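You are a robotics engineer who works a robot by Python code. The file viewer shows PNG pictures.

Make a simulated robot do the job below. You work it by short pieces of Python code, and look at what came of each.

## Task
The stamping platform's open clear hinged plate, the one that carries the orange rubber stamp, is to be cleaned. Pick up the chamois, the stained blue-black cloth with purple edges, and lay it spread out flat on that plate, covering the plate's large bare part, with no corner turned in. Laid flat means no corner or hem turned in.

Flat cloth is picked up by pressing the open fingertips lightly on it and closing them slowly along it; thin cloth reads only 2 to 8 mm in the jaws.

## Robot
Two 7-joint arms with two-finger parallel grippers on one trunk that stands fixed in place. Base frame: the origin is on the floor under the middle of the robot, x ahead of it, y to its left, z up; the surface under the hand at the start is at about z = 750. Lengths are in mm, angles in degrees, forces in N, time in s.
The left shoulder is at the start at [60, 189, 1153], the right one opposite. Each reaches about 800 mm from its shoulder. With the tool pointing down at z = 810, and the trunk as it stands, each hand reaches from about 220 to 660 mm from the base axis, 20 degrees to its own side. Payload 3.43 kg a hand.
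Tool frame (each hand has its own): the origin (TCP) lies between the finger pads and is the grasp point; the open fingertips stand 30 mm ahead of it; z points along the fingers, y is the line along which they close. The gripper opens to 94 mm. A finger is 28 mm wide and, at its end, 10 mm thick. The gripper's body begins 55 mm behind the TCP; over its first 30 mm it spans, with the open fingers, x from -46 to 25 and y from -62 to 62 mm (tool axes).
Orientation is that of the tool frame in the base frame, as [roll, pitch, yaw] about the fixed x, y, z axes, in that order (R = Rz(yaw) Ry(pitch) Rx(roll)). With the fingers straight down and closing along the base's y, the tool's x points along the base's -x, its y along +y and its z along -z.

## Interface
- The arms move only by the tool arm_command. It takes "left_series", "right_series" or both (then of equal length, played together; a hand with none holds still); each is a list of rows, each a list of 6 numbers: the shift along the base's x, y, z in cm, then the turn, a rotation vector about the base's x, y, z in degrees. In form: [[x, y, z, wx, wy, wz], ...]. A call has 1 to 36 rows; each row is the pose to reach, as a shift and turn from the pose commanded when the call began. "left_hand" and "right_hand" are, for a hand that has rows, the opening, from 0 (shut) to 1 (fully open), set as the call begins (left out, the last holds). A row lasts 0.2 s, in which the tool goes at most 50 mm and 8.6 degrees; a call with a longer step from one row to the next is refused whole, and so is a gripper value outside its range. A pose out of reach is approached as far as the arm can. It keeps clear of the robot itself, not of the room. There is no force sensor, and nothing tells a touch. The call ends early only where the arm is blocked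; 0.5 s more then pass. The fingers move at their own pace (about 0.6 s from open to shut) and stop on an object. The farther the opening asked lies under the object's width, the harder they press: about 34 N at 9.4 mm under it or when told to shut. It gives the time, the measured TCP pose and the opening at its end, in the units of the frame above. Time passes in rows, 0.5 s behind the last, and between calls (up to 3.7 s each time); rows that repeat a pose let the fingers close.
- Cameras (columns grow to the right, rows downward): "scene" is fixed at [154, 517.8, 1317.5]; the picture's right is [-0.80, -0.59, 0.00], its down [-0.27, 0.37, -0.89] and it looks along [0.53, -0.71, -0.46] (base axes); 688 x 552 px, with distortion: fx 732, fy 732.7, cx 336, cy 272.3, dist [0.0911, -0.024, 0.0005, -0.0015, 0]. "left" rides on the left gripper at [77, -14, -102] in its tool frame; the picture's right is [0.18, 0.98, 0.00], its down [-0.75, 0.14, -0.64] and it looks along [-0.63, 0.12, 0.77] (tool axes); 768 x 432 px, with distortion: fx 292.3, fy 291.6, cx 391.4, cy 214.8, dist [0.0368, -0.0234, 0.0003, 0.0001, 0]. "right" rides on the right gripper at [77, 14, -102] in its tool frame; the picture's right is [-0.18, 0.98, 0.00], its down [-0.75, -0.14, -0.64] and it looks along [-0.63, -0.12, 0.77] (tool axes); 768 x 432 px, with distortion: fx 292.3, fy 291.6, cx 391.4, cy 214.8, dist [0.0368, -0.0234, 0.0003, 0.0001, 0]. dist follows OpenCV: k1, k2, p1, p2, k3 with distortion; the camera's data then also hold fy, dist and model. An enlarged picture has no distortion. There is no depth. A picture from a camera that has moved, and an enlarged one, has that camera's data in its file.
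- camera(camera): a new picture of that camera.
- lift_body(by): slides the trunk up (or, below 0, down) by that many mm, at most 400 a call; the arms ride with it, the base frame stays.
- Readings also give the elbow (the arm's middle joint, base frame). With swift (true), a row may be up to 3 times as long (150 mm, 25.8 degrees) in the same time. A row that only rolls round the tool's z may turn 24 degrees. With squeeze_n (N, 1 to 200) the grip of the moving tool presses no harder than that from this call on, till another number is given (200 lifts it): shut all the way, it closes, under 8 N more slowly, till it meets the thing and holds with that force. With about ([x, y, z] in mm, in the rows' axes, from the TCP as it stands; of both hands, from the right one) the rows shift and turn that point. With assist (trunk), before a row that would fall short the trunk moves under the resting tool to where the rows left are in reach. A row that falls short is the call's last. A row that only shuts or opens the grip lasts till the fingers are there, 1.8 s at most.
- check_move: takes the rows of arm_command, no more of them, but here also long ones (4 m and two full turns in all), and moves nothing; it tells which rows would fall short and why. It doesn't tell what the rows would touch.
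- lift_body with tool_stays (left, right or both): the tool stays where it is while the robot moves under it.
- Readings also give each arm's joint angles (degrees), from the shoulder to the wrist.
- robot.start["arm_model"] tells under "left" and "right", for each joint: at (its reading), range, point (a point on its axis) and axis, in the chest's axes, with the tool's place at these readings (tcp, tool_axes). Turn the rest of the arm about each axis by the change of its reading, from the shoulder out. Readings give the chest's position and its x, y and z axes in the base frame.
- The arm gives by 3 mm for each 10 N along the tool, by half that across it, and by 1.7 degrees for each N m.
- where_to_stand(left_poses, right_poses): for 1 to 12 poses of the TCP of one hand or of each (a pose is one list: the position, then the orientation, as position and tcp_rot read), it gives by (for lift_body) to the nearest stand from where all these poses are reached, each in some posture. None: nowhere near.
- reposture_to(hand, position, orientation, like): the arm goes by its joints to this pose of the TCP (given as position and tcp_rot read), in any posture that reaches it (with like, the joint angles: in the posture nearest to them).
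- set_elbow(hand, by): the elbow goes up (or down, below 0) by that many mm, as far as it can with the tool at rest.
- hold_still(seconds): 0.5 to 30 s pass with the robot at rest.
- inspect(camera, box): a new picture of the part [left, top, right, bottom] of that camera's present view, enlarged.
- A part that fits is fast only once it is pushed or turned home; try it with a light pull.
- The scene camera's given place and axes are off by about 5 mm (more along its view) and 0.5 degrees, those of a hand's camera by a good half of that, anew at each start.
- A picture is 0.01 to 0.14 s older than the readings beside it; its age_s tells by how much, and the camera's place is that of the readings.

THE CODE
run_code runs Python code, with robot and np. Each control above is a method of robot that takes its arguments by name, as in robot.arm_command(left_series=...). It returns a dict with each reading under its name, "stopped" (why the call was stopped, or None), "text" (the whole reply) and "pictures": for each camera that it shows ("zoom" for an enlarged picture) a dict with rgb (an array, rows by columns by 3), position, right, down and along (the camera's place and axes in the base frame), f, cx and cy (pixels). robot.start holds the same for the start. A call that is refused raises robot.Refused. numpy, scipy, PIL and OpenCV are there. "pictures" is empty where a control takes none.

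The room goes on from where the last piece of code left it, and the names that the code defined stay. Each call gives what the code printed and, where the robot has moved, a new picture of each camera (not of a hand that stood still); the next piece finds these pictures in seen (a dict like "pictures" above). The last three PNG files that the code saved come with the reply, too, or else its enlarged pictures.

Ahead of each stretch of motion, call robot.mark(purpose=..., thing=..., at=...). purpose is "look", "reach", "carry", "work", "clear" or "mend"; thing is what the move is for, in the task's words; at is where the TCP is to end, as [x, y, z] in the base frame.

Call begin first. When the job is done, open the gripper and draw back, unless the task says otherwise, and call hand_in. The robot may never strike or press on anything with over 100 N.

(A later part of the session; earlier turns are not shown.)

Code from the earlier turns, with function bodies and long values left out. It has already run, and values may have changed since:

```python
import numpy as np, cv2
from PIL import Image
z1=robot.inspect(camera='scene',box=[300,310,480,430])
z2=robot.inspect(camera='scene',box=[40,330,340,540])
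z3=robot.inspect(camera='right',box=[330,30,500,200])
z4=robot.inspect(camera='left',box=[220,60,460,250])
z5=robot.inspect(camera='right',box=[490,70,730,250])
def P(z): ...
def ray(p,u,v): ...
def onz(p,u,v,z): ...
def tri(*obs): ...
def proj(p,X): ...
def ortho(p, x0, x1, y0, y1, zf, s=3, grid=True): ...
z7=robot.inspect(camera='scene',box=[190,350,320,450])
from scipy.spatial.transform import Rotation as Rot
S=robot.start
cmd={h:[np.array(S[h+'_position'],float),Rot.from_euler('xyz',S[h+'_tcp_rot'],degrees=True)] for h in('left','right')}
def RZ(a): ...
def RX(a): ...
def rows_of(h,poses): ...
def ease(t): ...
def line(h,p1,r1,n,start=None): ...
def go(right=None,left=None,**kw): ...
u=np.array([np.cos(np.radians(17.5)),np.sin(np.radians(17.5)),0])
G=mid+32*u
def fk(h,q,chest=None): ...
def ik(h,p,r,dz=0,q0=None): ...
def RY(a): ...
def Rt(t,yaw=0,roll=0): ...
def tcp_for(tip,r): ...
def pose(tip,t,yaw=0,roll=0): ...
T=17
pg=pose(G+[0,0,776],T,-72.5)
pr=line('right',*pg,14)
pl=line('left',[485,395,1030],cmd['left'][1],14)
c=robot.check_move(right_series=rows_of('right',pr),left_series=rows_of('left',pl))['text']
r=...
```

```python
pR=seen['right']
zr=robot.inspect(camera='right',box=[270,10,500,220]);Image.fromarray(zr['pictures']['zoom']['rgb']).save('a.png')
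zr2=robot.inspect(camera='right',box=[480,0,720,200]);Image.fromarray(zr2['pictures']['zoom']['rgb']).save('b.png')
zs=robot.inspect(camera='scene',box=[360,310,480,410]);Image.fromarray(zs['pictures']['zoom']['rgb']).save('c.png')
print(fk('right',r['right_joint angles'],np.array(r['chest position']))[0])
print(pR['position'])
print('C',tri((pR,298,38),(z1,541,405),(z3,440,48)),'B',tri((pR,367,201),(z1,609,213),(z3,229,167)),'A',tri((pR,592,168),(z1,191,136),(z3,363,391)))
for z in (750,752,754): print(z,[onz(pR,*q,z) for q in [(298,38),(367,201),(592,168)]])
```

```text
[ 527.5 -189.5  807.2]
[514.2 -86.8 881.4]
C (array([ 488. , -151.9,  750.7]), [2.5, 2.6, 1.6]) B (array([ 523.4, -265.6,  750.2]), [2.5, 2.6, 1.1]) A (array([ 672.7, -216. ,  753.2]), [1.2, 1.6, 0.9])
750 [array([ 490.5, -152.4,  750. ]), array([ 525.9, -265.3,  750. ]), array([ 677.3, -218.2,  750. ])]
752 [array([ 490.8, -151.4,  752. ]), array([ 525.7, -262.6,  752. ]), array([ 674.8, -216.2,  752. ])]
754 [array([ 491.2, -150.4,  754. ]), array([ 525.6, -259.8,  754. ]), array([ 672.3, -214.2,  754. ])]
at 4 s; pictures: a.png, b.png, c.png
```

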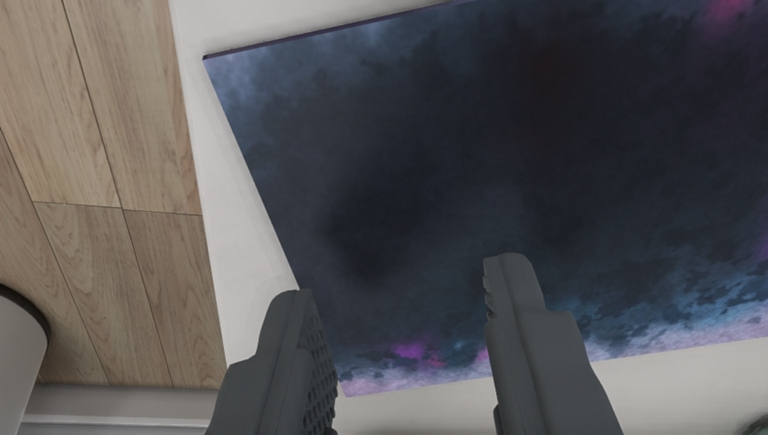

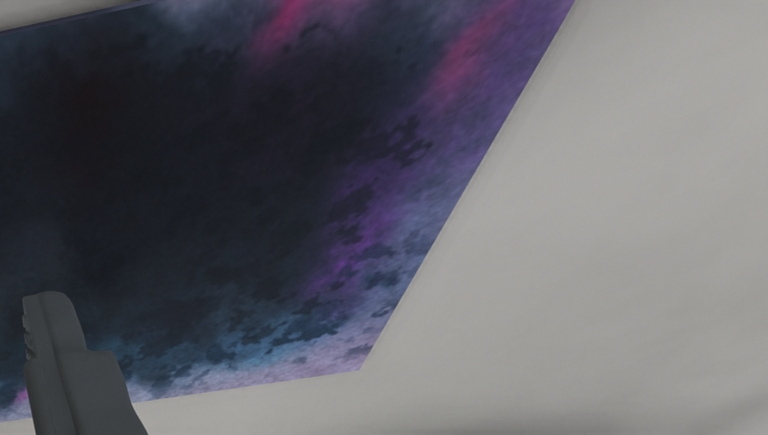

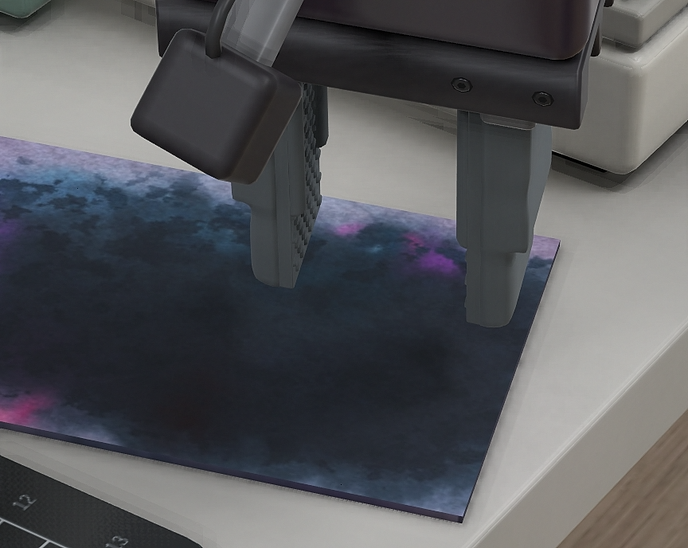

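```python
def tool(r,h='right'):
    return np.array(r[h+'_position'],float),Rot.from_euler('xyz',r[h+'_tcp_rot'],degrees=True)
p,R=tool(r)
for y in (-30,-20.1,20.1,30):
    X=p+R.apply([14,y,30]); print(y,X,proj(zr,X),proj(zs,X))
print(tri((zr,310,290),(zs,467,322)),tri((zr,484,259),(zs,294,288)))
# cloth edge in hand-camera frame
Cc=onz(zr,204,58,752.5);Bc=onz(zr,345,396,752.5);print(Cc,Bc)
print('scene',onz(zs,461,517,752.5),onz(zs,560,238,752.5))
for nm,a,b in (('hand',Cc,Bc),('scene',onz(zs,461,517,752.5),onz(zs,560,238,752.5))):
    m=(a+b)/2; tip=p+R.apply([0,0,30]); v=np.array([u[1],-u[0],0])
    print(nm,'tip from edge',(tip-m)@u,'lateral',(tip-m)@v,'edge angle',np.degrees(np.arctan2(*(b-a)[[0,1]]*[1,-1])))
```

```text
-30 [ 498.9 -192.7  773.6] [[251.  290.3]] [[502.3 333.1]]
-20.1 [ 508.3 -189.7  773.6] [[291.3 283.3]] [[460.4 325.1]]
20.1 [ 546.7 -177.5  773.7] [[462.  253.7]] [[292.8 293.3]]
30 [ 556.1 -174.5  773.7] [[505.9 246.1]] [[252.1 285.6]]
(array([ 512.3, -199.6,  766.5]), [0.9, 0.9]) (array([ 553. , -185.6,  767.5]), [1.9, 1.9])
[ 490.9 -151.2  752.5] [ 525.3 -262.3  752.5]
scene [ 485.  -150.9  752.5] [ 520.6 -265.4  752.5]
hand tip from edge 25.470637945614033 lateral -2.8304127961398193 edge angle 17.212394066236435
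scene tip from edge 30.96563145165434 lateral -2.5559475230972044 edge angle 17.287042463938132
at 4 s; pictures: none, as the robot has not moved
```

```python
v=np.array([u[1],-u[0],0])
zs0=zs
p1=cmd['right'][0]+2.5*u+2*v+[0,0,-23]
robot.mark(purpose='reach',thing='chamois',at=[float(x) for x in p1])
r=go(right=line('right',p1,cmd['right'][1],5))
print(r['right_joint angles'],fk('right',r['right_joint angles'],np.array(r['chest position']))[0])
zs=robot.inspect(camera='scene',box=[360,310,480,410]);Image.fromarray(zs['pictures']['zoom']['rgb']).save('c.png')
zr=robot.inspect(camera='right',box=[270,60,500,220]);Image.fromarray(zr['pictures']['zoom']['rgb']).save('a.png')
p,R=tool(r)
for y in (-20.1,20.1):
    X=p+R.apply([14,y,30]); print(y,X,proj(zr,X),proj(zs,X))
```

```text
stopped None | cmd [ 534.7 -190.6  781.7] meas [532.6, -190.2, 785.6] [179.9, 16.8, 107.6] w 40.2 t 5.1
[-6.9, 55.1, 40.3, 53.0, -32.1, 32.4, 106.7] [ 530.8 -189.9  785.9]
-20.1 [ 512.1 -191.8  752.8] [[272.2 239.3]] [[445.1 388.3]]
20.1 [ 550.4 -179.6  752.9] [[493.7 200.9]] [[279.9 356.1]]
at 5 s; pictures: scene, right, c.png, a.png
```

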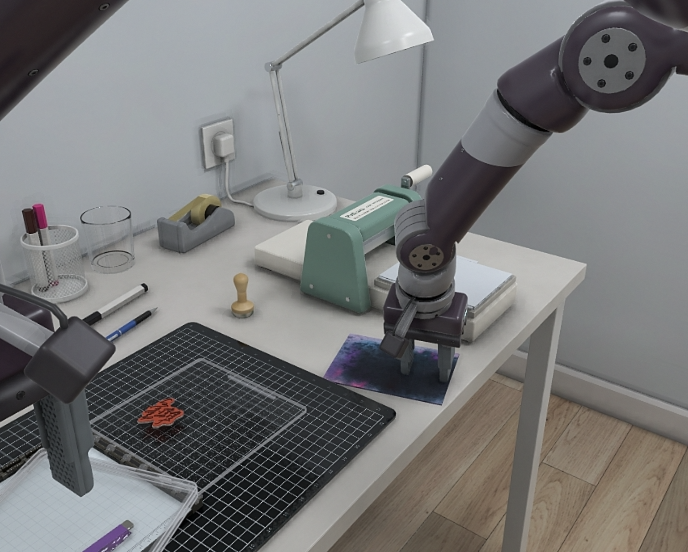

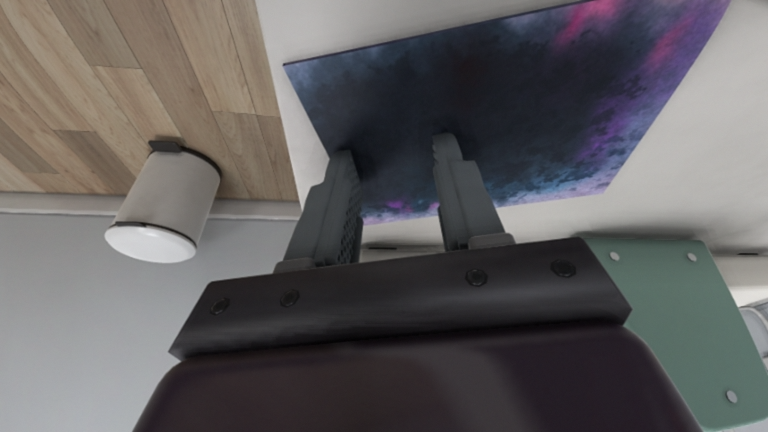

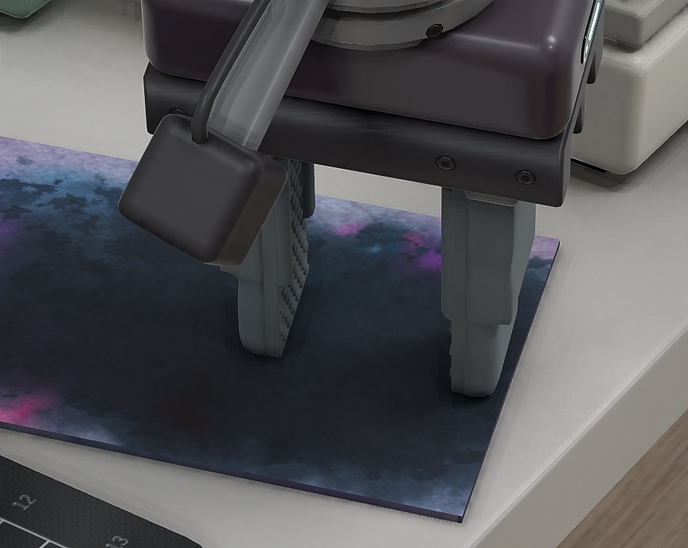

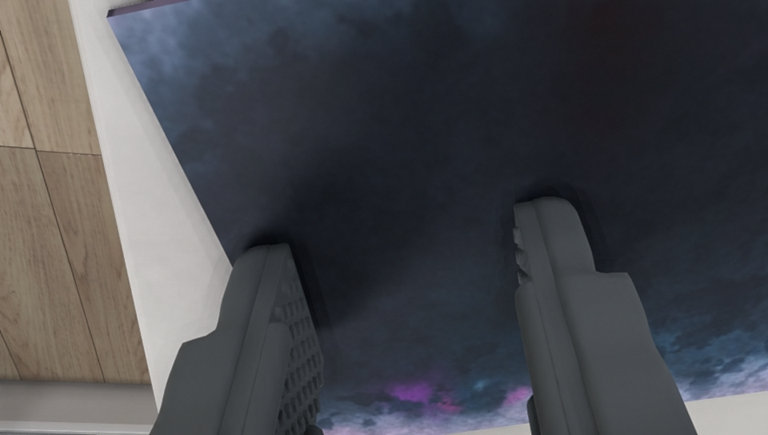

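```python
robot.mark(purpose='reach',thing='chamois',at=[float(x) for x in cmd['right'][0]])
r=go(right=[tuple(cmd['right'])],right_hand=0.0,squeeze_n=7)
zs=robot.inspect(camera='scene',box=[320,300,480,420]);Image.fromarray(zs['pictures']['zoom']['rgb']).save('c.png')
zr=robot.inspect(camera='right',box=[250,10,600,230]);Image.fromarray(zr['pictures']['zoom']['rgb']).save('a.png')
```

```text
stopped None | cmd [ 534.7 -190.6  781.7] meas [535.3, -190.0, 784.7] [179.6, 17.2, 107.6] w 9.5 t 7.7
at 8 s; pictures: scene, right, c.png, a.png
```

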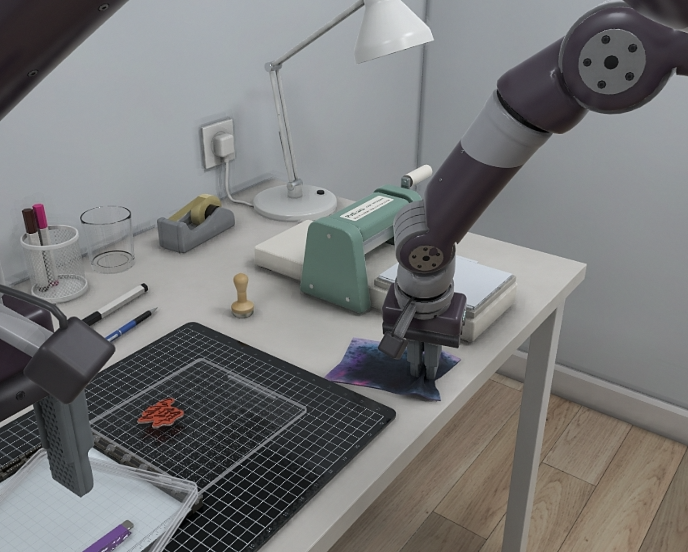

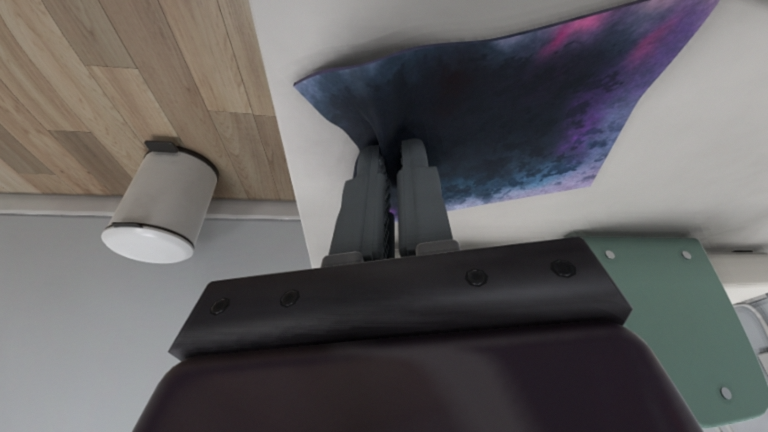

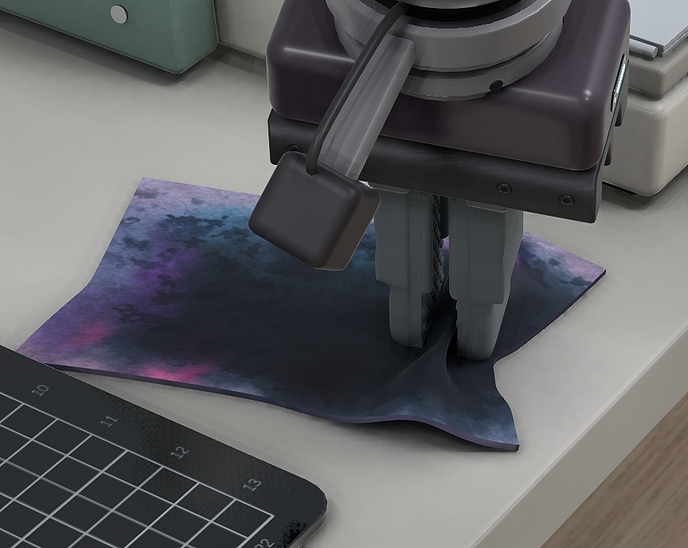

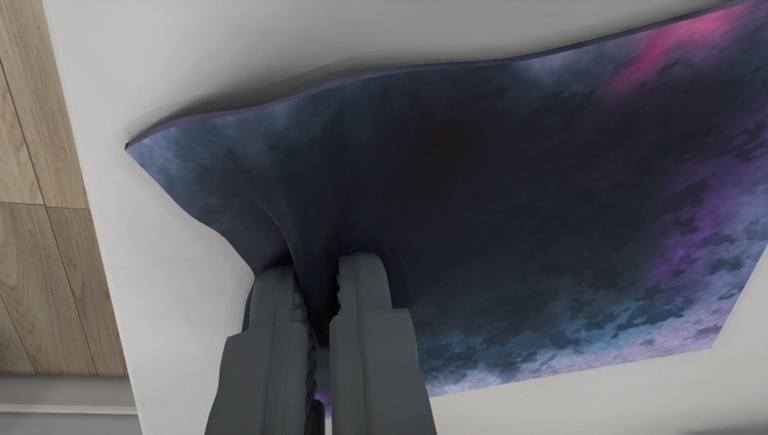

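```python
p1=cmd['right'][0]+40*u+[0,0,125]
robot.mark(purpose='carry',thing='chamois',at=[float(x) for x in p1])
r=go(right=[tuple(cmd['right'])]*2+line('right',p1,cmd['right'][1],9),right_hand=0.0,squeeze_n=20)
zs=robot.inspect(camera='scene',box=[300,240,500,410]);Image.fromarray(zs['pictures']['zoom']['rgb']).save('c.png')
```

```text
stopped None | cmd [ 572.8 -178.5  906.7] meas [573.1, -179.9, 909.0] [-179.8, 17.3, 107.7] w 8.7 t 10.4
at 11 s; pictures: scene, right, c.png
```

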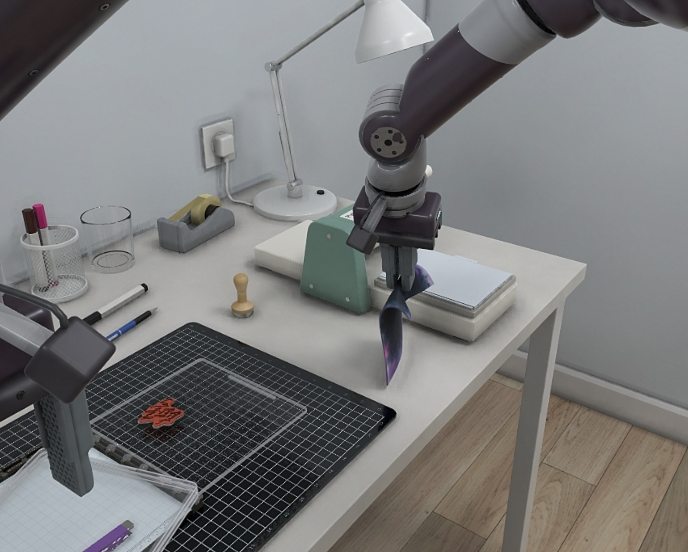

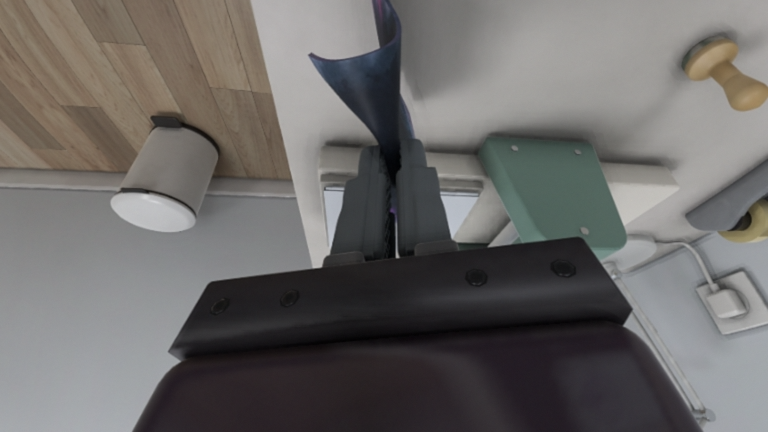

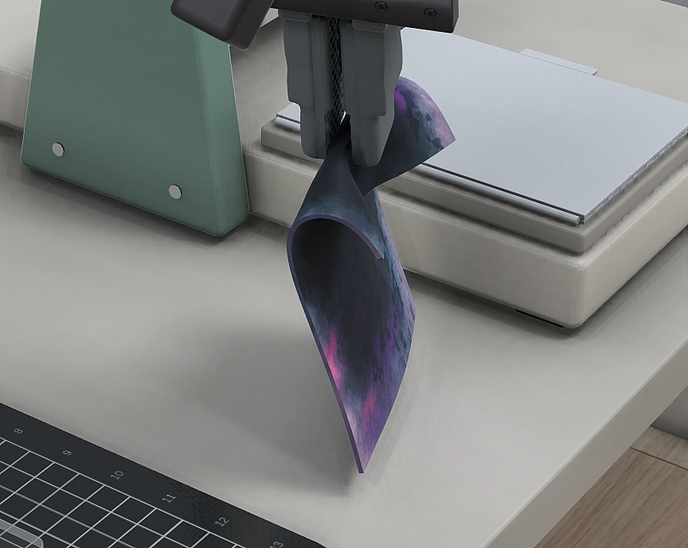

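```python
p,R=tool(r);tip=p+R.apply([0,0,30]);print('tip',tip)
o,d=ray(zs,361,472); t_=((tip-60*v-o)@v)/(d@v); print('D approx',o+d*t_)
from scipy.interpolate import CubicSpline
def spline(keys,n,e=True,ts=None):
    K=np.array(keys,float)
    if ts is None:
        s=np.r_[0,np.cumsum(np.linalg.norm(np.diff(K[:,:3],axis=0),axis=1)+1e-6)];s/=s[-1]
    else: s=np.array(ts,float)
    from scipy.interpolate import PchipInterpolator
    cs=PchipInterpolator(s,K)
    return [cs(ease((i+1)/n) if e else (i+1)/n) for i in range(n)]
def cur_tip(): return cmd['right'][0]+cmd['right'][1].apply([0,0,30])
keys=[[*cur_tip(),T,-72.5,0],[592,-150,905,T,-60,1],[632,-40,915,T,-26,8],[652,50,912,T,-6,15],[658,100,905,T,0,19]]
pr=[pose(k[:3],k[3],k[4],k[5]) for k in spline(keys,18)]
c=robot.check_move(right_series=rows_of('right',pr))['text'];print(c)
if 'every row' in c:
    robot.mark(purpose='carry',thing='chamois',at=[float(x) for x in pr[-1][0]])
    r=go(right=pr)
    zs=robot.inspect(camera='scene',box=[90,300,330,510]);Image.fromarray(zs['pictures']['zoom']['rgb']).save('c.png')
    zl=robot.inspect(camera='left',box=[0,70,260,240]);Image.fromarray(zl['pictures']['zoom']['rgb']).save('b.png')
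```

```text
tip [ 575.7 -188.4  880.4]
D approx [ 531.3 -139.5  766.4]
every row is in reach
stopped None | cmd [649.2  90.7 932.1] meas [647.5, 91.6, 934.2] [160.4, 16.0, 174.2] w 3.4 t 18.1
at 19 s; pictures: scene, right, c.png, b.png
```

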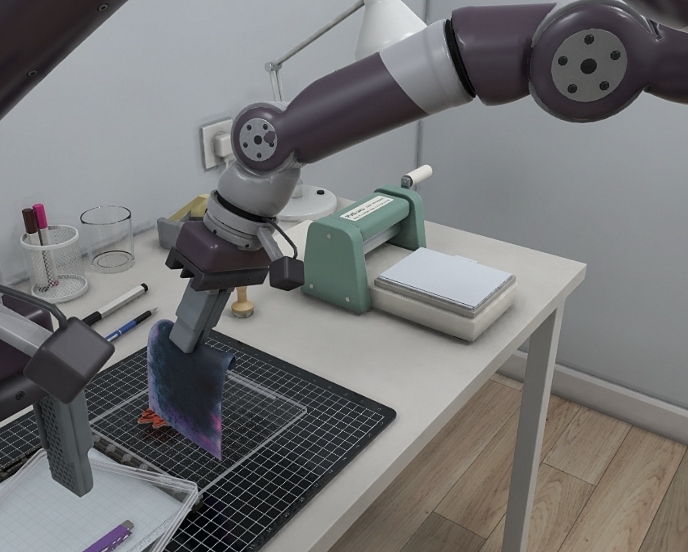

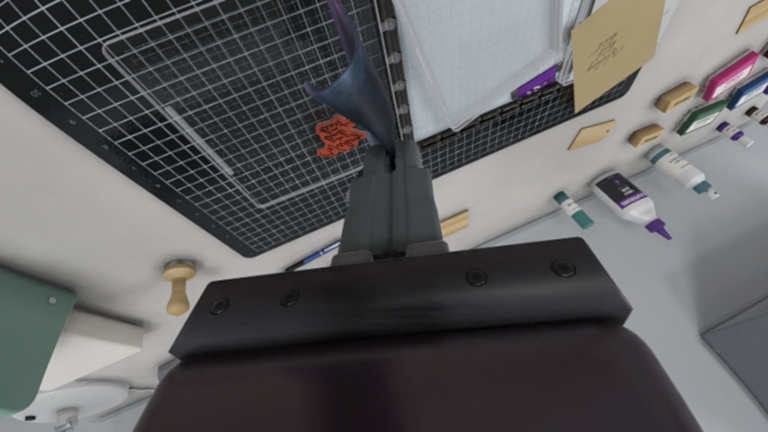

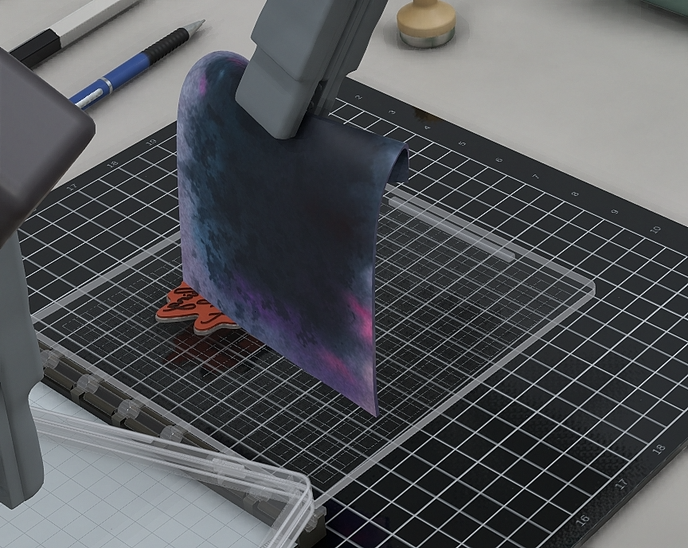

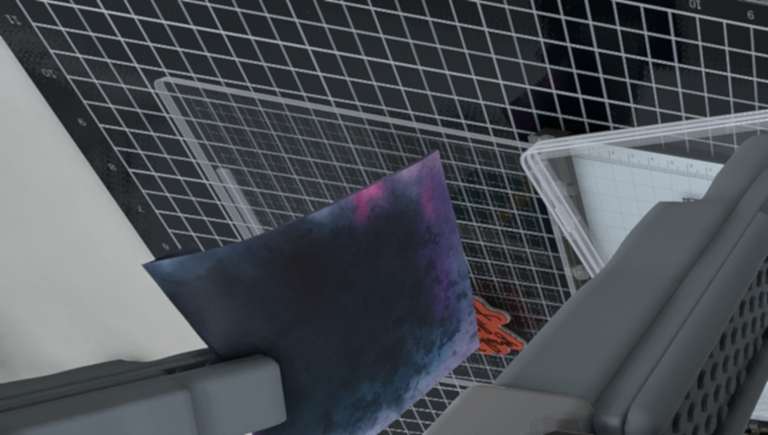

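```python
pR=seen['right']
print('D',tri((zs,376,416),(zl,438,150)),'A',tri((zs,184,279),(zl,479,346)),'C',tri((zs,407,182),(zl,142,265),(pR,305,88)))
print('P2',tri((zs,594,283),(zl,155,78),(pR,102,44)),'lean corner',tri((zs,311,481),(zl,522,152)))
p,R=tool(r);print('tip',p+R.apply([0,0,30]))
X=p+R.apply([14,12,30]);print(X,proj(zs,X),proj(zl,X), tri((zs,284,139),(zl,272,359)))
zr=robot.inspect(camera='right',box=[270,0,470,200]);Image.fromarray(zr['pictures']['zoom']['rgb']).save('a.png')
zr2=robot.inspect(camera='right',box=[80,10,320,230]);Image.fromarray(zr2['pictures']['zoom']['rgb']).save('b.png')
zs2=robot.inspect(camera='scene',box=[130,300,260,400]);Image.fromarray(zs2['pictures']['zoom']['rgb']).save('c.png')
```

```text
D (array([604.1, 109.2, 786.8]), [1.5, 1.5]) A (array([705.2, 116. , 814.5]), [0.2, 0.2]) C (array([607.2,  77.2, 892.2]), [7.9, 6.7, 1.7])
P2 (array([602.8, -27.4, 768.4]), [2.2, 2.3, 3.3]) lean corner (array([593.8, 154.3, 793.1]), [1.2, 1.2])
tip [656.3 100.8 907. ]
[642.9 113.5 907. ] [[270.1 141.4]] [[284. 366.]] (array([643.9, 105.9, 903.4]), [0.2, 0.2])
at 20 s; pictures: a.png, b.png, c.png
```

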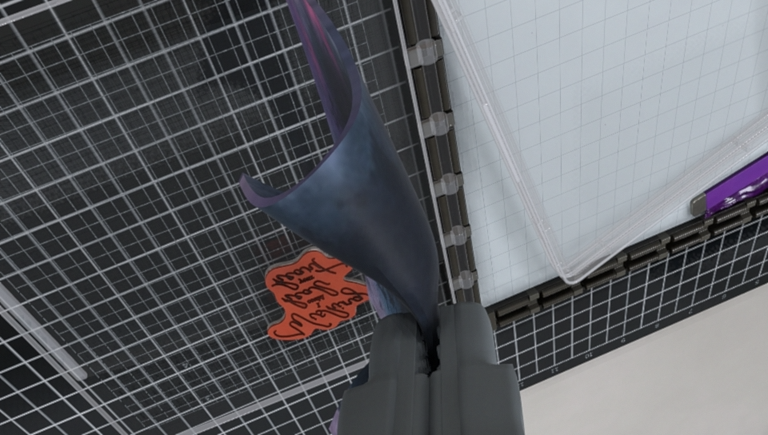

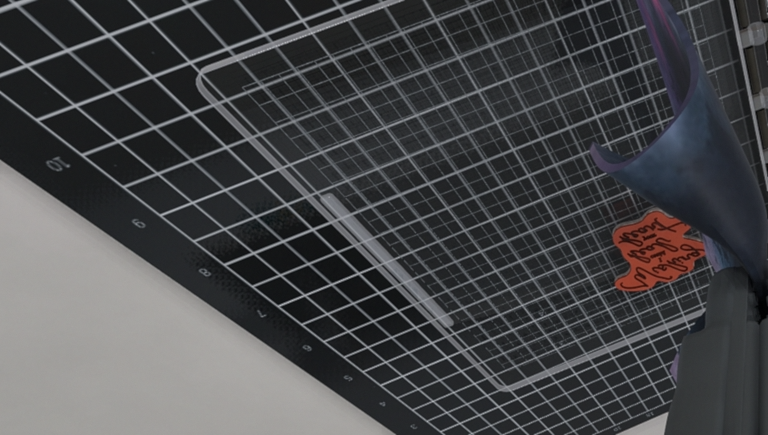

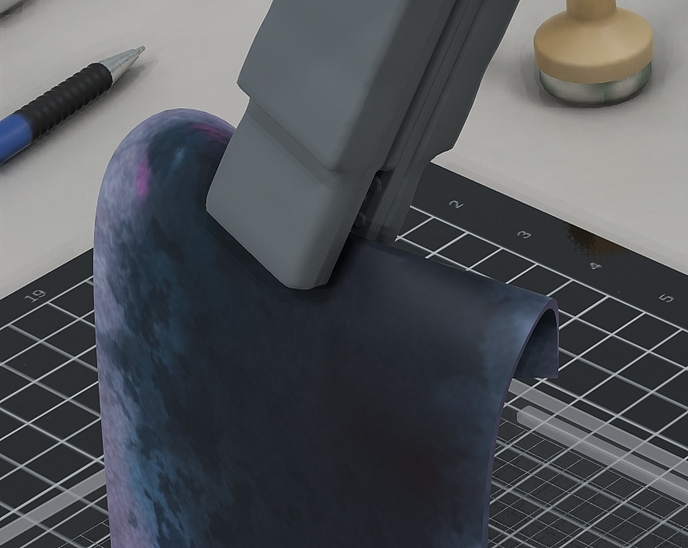

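```python
def ony(p,u_,v_,y):
    o,d=ray(p,u_,v_); return o+d*(y-o[1])/d[1]
for y in (95,100,105,110):
    D_=ony(zs,376,416,y);A_=ony(zs,184,279,y)
    print(y,'D',D_,proj(zr,D_),'A',A_,proj(zr,A_),np.linalg.norm(A_-D_).round(1),'edge pt',ony(zs,375,330,y),proj(zr,ony(zs,375,330,y)))
# correct the right camera by the fingertips (seen 4.5 mm off)
def fixR(p_,r_):
    q=dict(P(p_)); q['position']=q['position']+tool(r_)[1].apply([0,-4.5,2]); return q
zrf=fixR(zr,r);zr2f=fixR(zr2,r)
print('A',tri((zs,184,279),(zrf,366,279)),'C',tri((zs2,558,377),(zrf,243,176)))
print('P2',tri((z2,612,219),(z4,175,73),(z5,181,140),(zr2f,196,70)),tri((z2,612,219),(zr2f,196,70)),'P1',tri((z2,365,101),(zr2f,500,389)))
print('stamp tips',tri((z2,222,243),(zrf,366,279)),tri((z2,300,195),(zrf,272,334)),tri((z2,327,229),(zrf,267,272)))
print('ridge ends',tri((z7,200,148),(zr2f,450,325)),tri((z7,452,264),(zr2f,324,196)))
```

```text
95 D [618.4  95.  771. ] [[227.3  -6.4]] A [733.8  95.  788.5] [[351.5 308.8]] 116.7 edge pt [614.4  95.  817.9] [[255.7  36.4]]
100 D [613.  100.  777.4] [[239.3 -26.7]] A [726.9 100.  794.8] [[362.3 301.3]] 115.3 edge pt [609.  100.  823.8] [[270.9  13.8]]
105 D [607.5 105.  783.9] [[252.4 -48.8]] A [720.1 105.  801. ] [[373.8 293.2]] 113.9 edge pt [603.5 105.  829.7] [[287.6 -11. ]]
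110 D [602.  110.  790.4] [[266.6 -73. ]] A [713.2 110.  807.3] [[386.1 284.5]] 112.5 edge pt [598.1 110.  835.6] [[306.1 -38.4]]
A (array([719.8, 101.8, 795.6]), [4.4, 4.4]) C (array([611.5,  74.2, 879.6]), [1.0, 1.0])
P2 (array([606.1, -34.5, 760.2]), [2.2, 2.2, 1.3, 3.3]) (array([604.4, -30.8, 765.1]), [2.3, 2.3]) P1 (array([782.2, -32.1, 766. ]), [1.2, 1.2])
stamp tips (array([740.3, 104.6, 769.4]), [3.9, 3.9]) (array([742.3,  54.4, 770.9]), [0.1, 0.1]) (array([711.6,  64.7, 769.8]), [0.4, 0.4])
ridge ends (array([732. , -29.3, 760.7]), [0.2, 0.2]) (array([654.7, -31.3, 759.1]), [1.6, 1.6])
at 20 s; pictures: none, as the robot has not moved
```

```python
keys=[[658,100,905,T,0,19],[654,104,892,T,0,33],[654,96,870,T,0,34],[655,75,845,T,0,28],[656,48,819,T,0,17],[657,28,802,T,0,7],[658,14,792,T,0,0]]
ts=[0,.22,.38,.54,.72,.87,1]
pr=[pose(k[:3],k[3],k[4],k[5]) for k in spline(keys,22,ts=ts)]
c=robot.check_move(right_series=rows_of('right',pr))['text'];print(c)
if 'every row' in c:
    robot.mark(purpose='carry',thing='chamois',at=[float(x) for x in pr[-1][0]])
    r=go(right=pr)
    zs=robot.inspect(camera='scene',box=[110,340,330,510]);Image.fromarray(zs['pictures']['zoom']['rgb']).save('c.png')
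    zl=robot.inspect(camera='left',box=[0,70,260,240]);Image.fromarray(zl['pictures']['zoom']['rgb']).save('b.png')
    Image.fromarray(ortho(zs,570,830,-80,190,lambda X,Y:765+(Y+36)/181*5)).save('a.png')
```

```text
every row is in reach
stopped None | cmd [649.2  14.  820.7] meas [648.9, 15.7, 823.0] [179.9, 17.1, -179.9] w 3.4 t 24.4
at 24 s; pictures: scene, right, c.png, b.png, a.png
```

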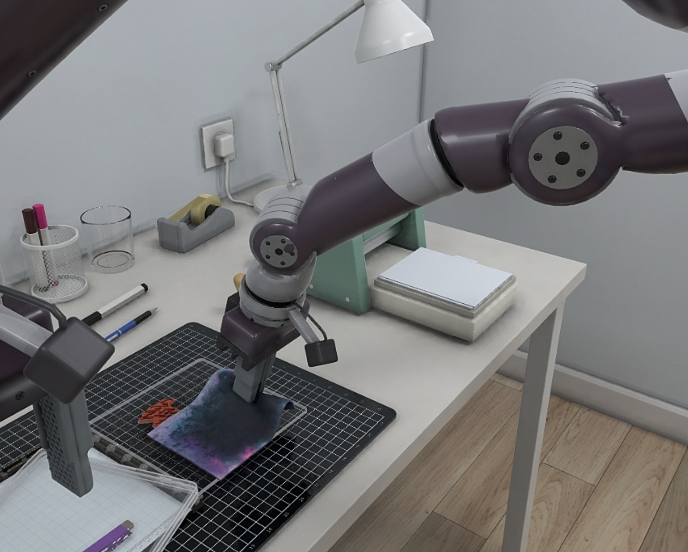

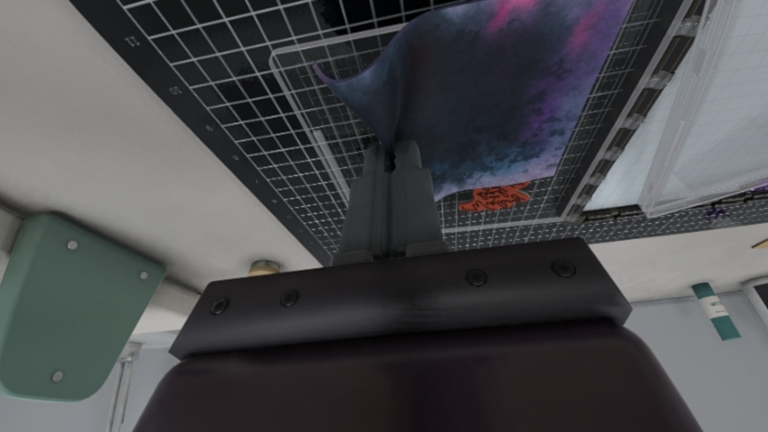

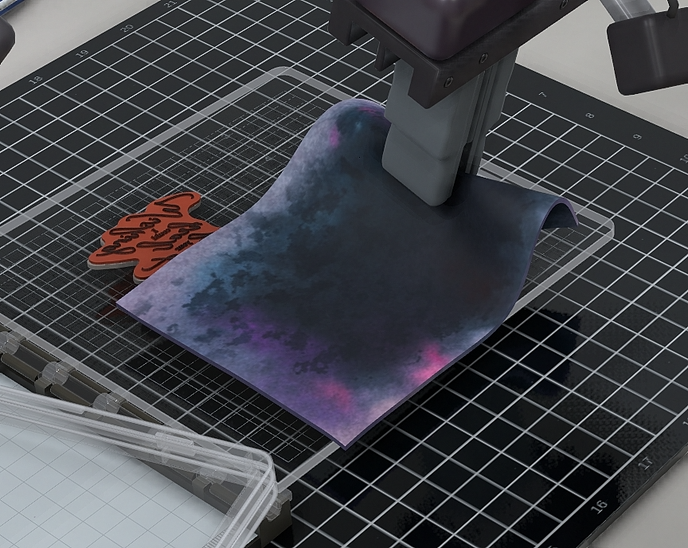

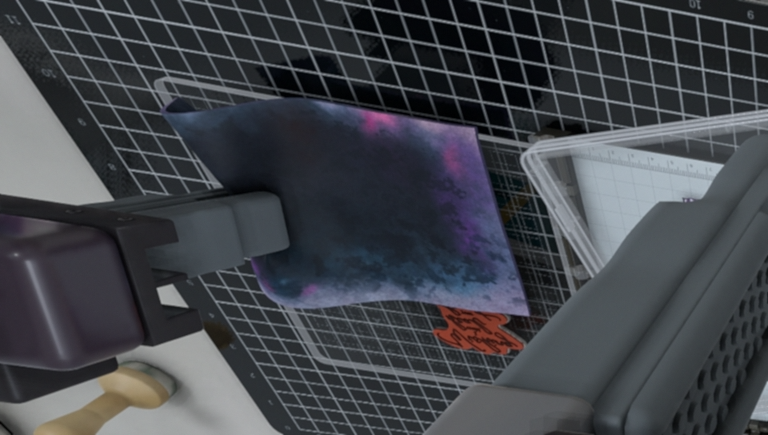

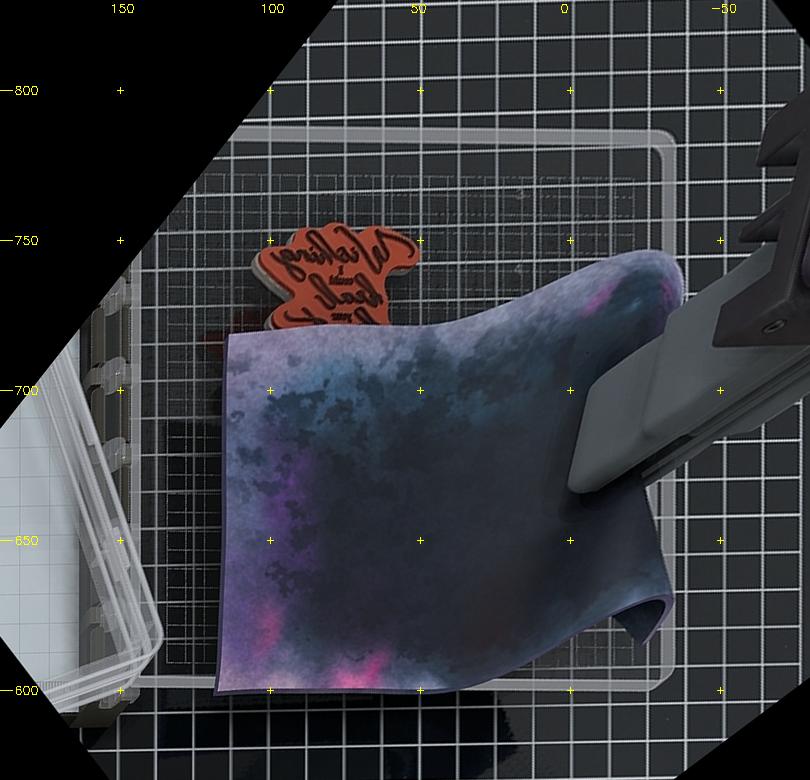

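```python
p1=cmd['right'][0]+[0,0,-22]
robot.mark(purpose='carry',thing='chamois',at=[float(x) for x in p1])
r=go(right=line('right',p1,cmd['right'][1],6))
zs=robot.inspect(camera='scene',box=[110,340,330,510]);Image.fromarray(zs['pictures']['zoom']['rgb']).save('c.png')
zr=robot.inspect(camera='right',box=[240,20,520,240]);Image.fromarray(zr['pictures']['zoom']['rgb']).save('b.png')
Image.fromarray(ortho(zs,570,830,-80,190,lambda X,Y:765+(Y+36)/181*5)).save('a.png')
```

```text
stopped None | cmd [649.2  14.  798.7] meas [648.1, 15.0, 803.0] [179.9, 17.2, -180.0] w 3.4 t 25.7
at 26 s; pictures: scene, right, c.png, b.png, a.png
```

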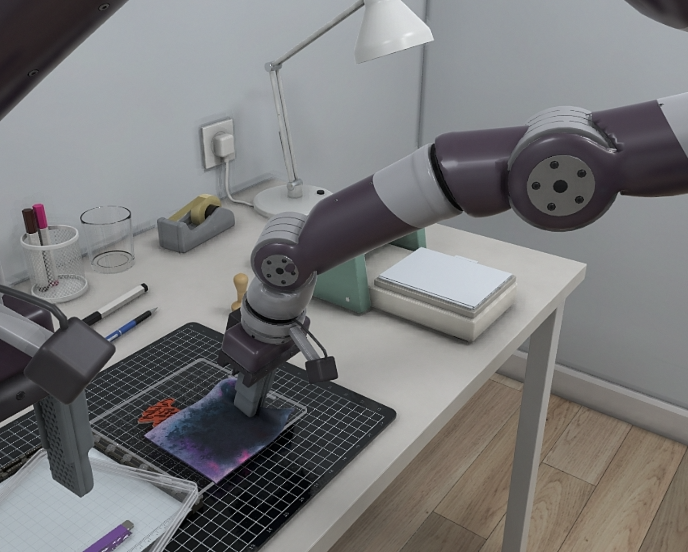

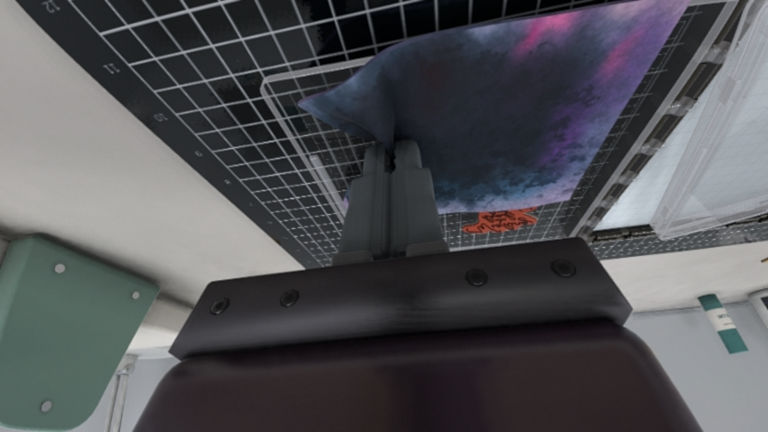

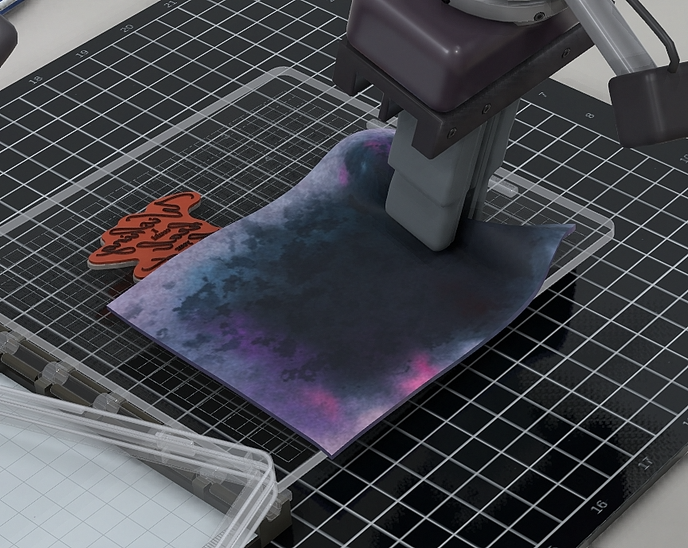

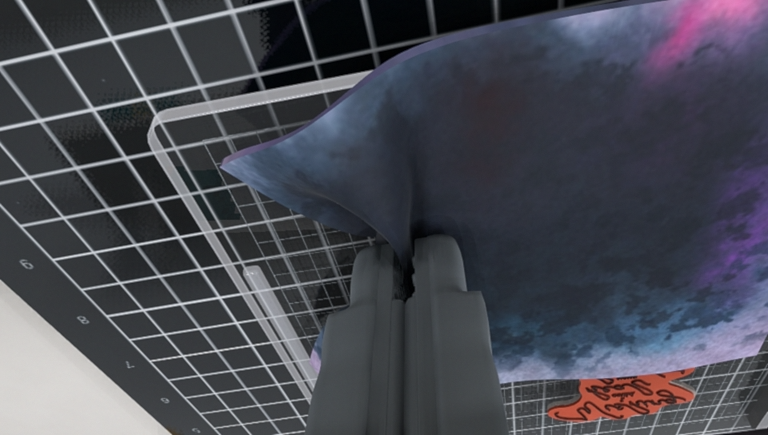

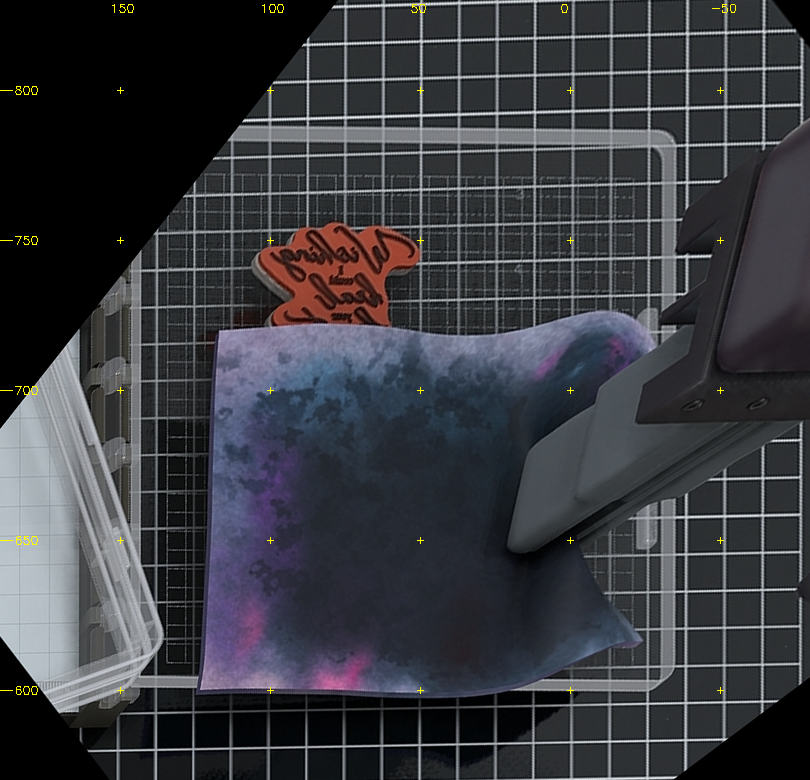

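```python
p0,r0=cmd['right']
pr=[(p0+np.array(d),r0) for d in [(0,-2,1),(0,-6,3),(0,-9,7),(0,-10,15),(0,-10,27),(0,-10,38),(0,-10,44)]]
robot.mark(purpose='clear',thing='chamois',at=[float(x) for x in pr[-1][0]])
r=go(right=pr,right_hand=0.45)
zs=robot.inspect(camera='scene',box=[110,340,330,510]);Image.fromarray(zs['pictures']['zoom']['rgb']).save('c.png')
zl=robot.inspect(camera='left',box=[0,70,260,240]);Image.fromarray(zl['pictures']['zoom']['rgb']).save('b.png')
Image.fromarray(ortho(zs,570,830,-80,190,lambda X,Y:765+(Y+36)/181*5)).save('a.png')
```

```text
stopped None | cmd [649.2   4.  842.7] meas [647.4, 4.2, 845.0] [179.9, 17.2, -180.0] w 42.6 t 27.5
at 28 s; pictures: scene, right, c.png, b.png, a.png
```

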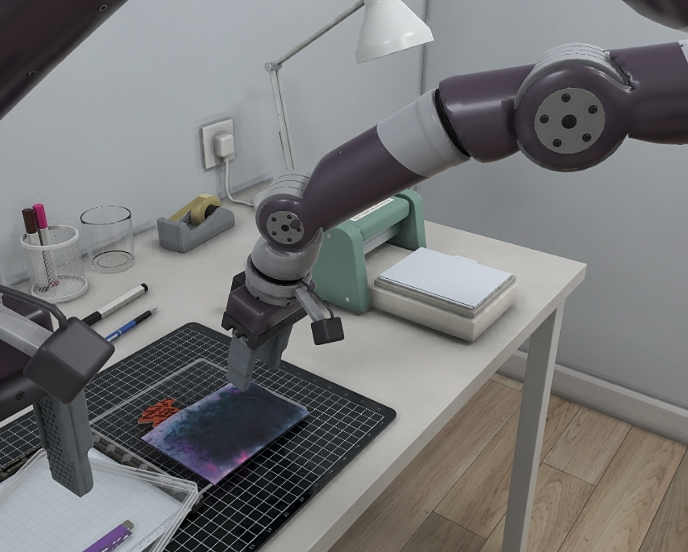

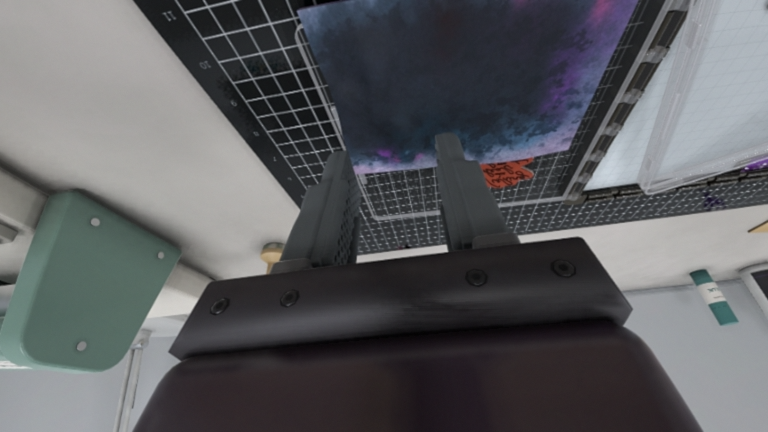

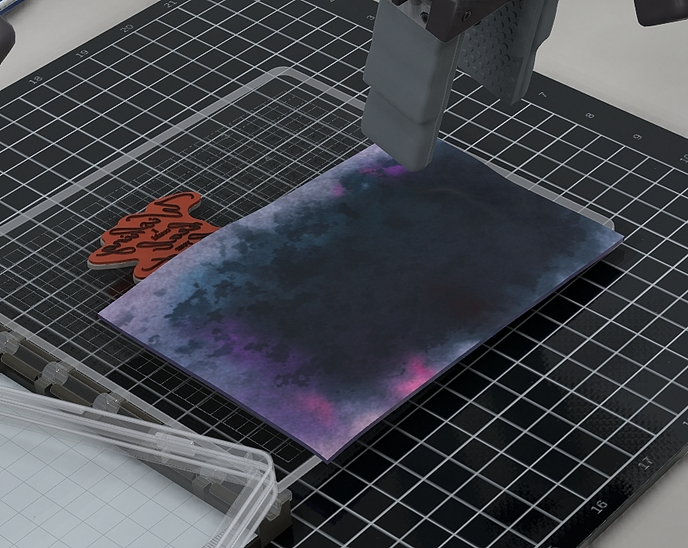

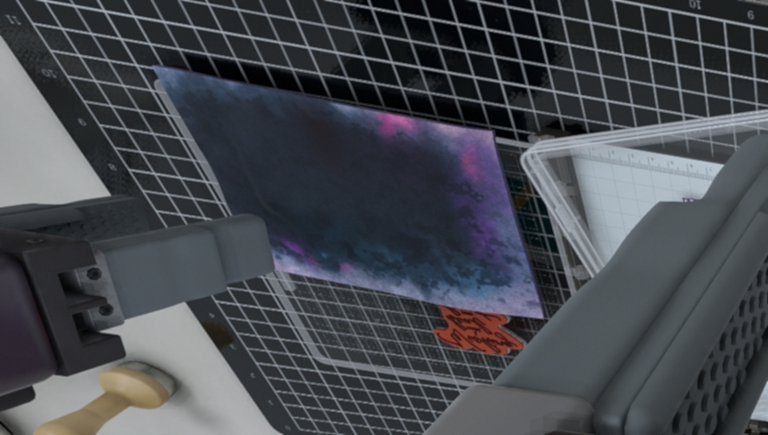

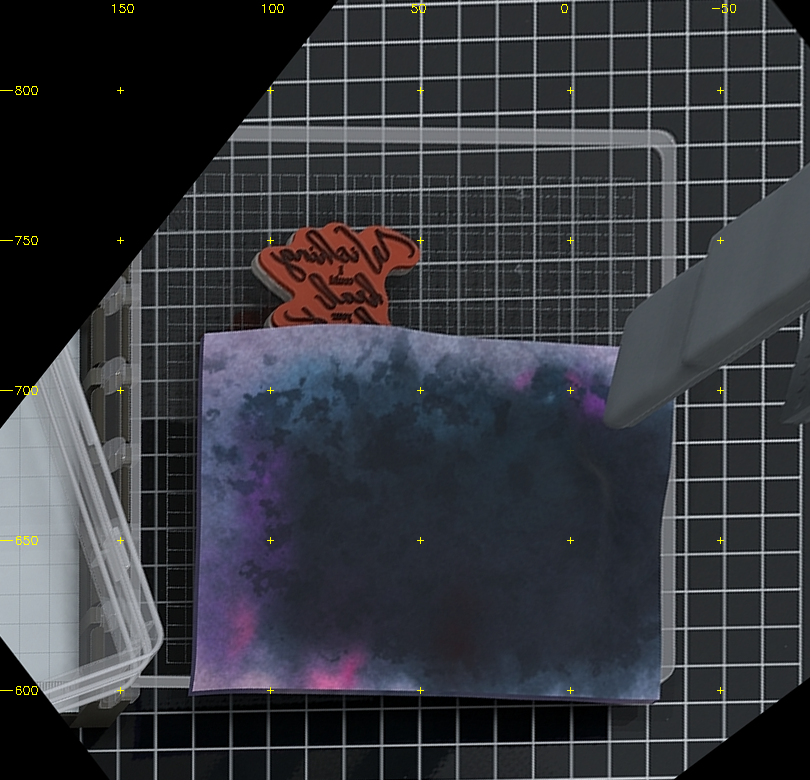

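```python
zr=robot.inspect(camera='right',box=[260,0,480,200]);Image.fromarray(zr['pictures']['zoom']['rgb']).save('a.png')
zr2=robot.inspect(camera='right',box=[320,110,600,230]);Image.fromarray(zr2['pictures']['zoom']['rgb']).save('b.png')
zs2=robot.inspect(camera='scene',box=[205,360,320,440]);Image.fromarray(zs2['pictures']['zoom']['rgb']).save('c.png')
```

```text
at 28 s; pictures: a.png, b.png, c.png
```

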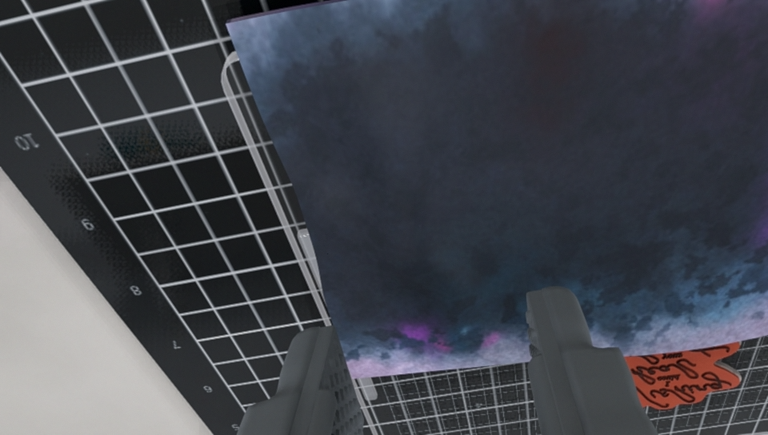

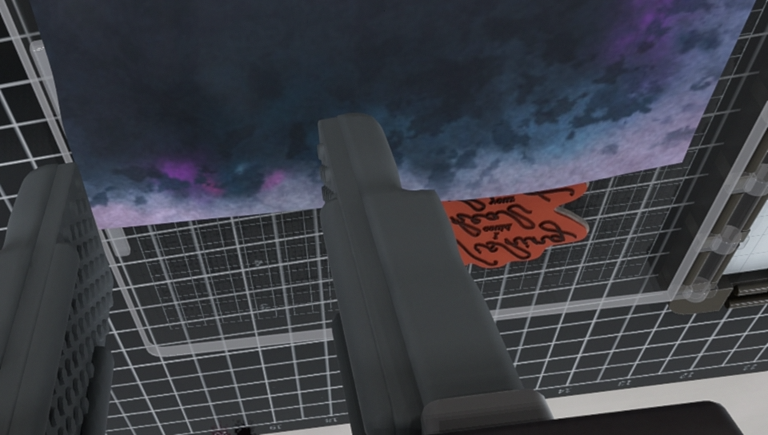

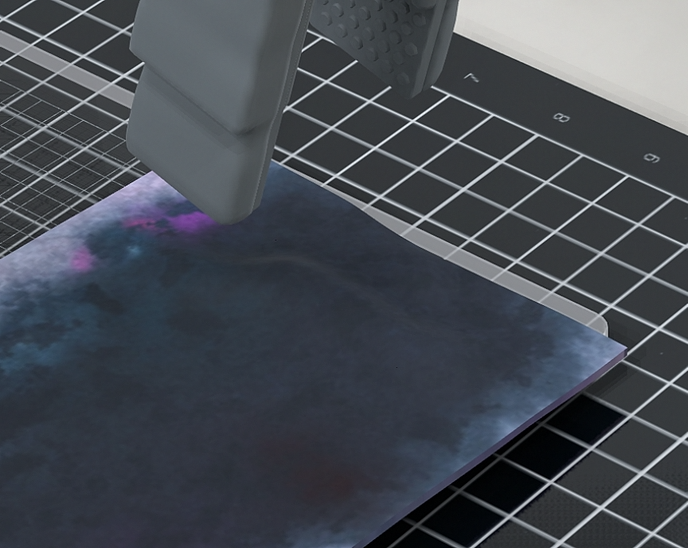

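```python
keys=[[*cur_tip(),T,0,0],[630,-20,870,T-2,0,0],[530,-120,950,3,0,0]]
pr=[pose(k[:3],k[3],k[4],k[5]) for k in spline(keys,10)]
c=robot.check_move(right_series=rows_of('right',pr))['text'];print(c)
if 'every row' in c:
    robot.mark(purpose='clear',thing='chamois',at=[float(x) for x in pr[-1][0]])
    r=go(right=pr,right_hand=1.0)
    zs=robot.inspect(camera='scene',box=[110,340,330,510]);Image.fromarray(zs['pictures']['zoom']['rgb']).save('c.png')
    Image.fromarray(ortho(zs,570,830,-80,190,lambda X,Y:767+(Y+36)/181*5)).save('a.png')
    d=np.abs(seen['scene']['rgb'].astype(int)-S['pictures']['scene']['rgb']).astype(np.uint8);Image.fromarray(np.clip(d.astype(int)*3,0,255).astype(np.uint8)).save('b.png')
```

```text
every row is in reach
stopped None | cmd [ 528.4 -120.   980. ] meas [526.1, -121.4, 979.8] [-179.7, 3.1, 180.0] w 94.0 t 30.0
at 30 s; pictures: scene, right, c.png, a.png, b.png
```

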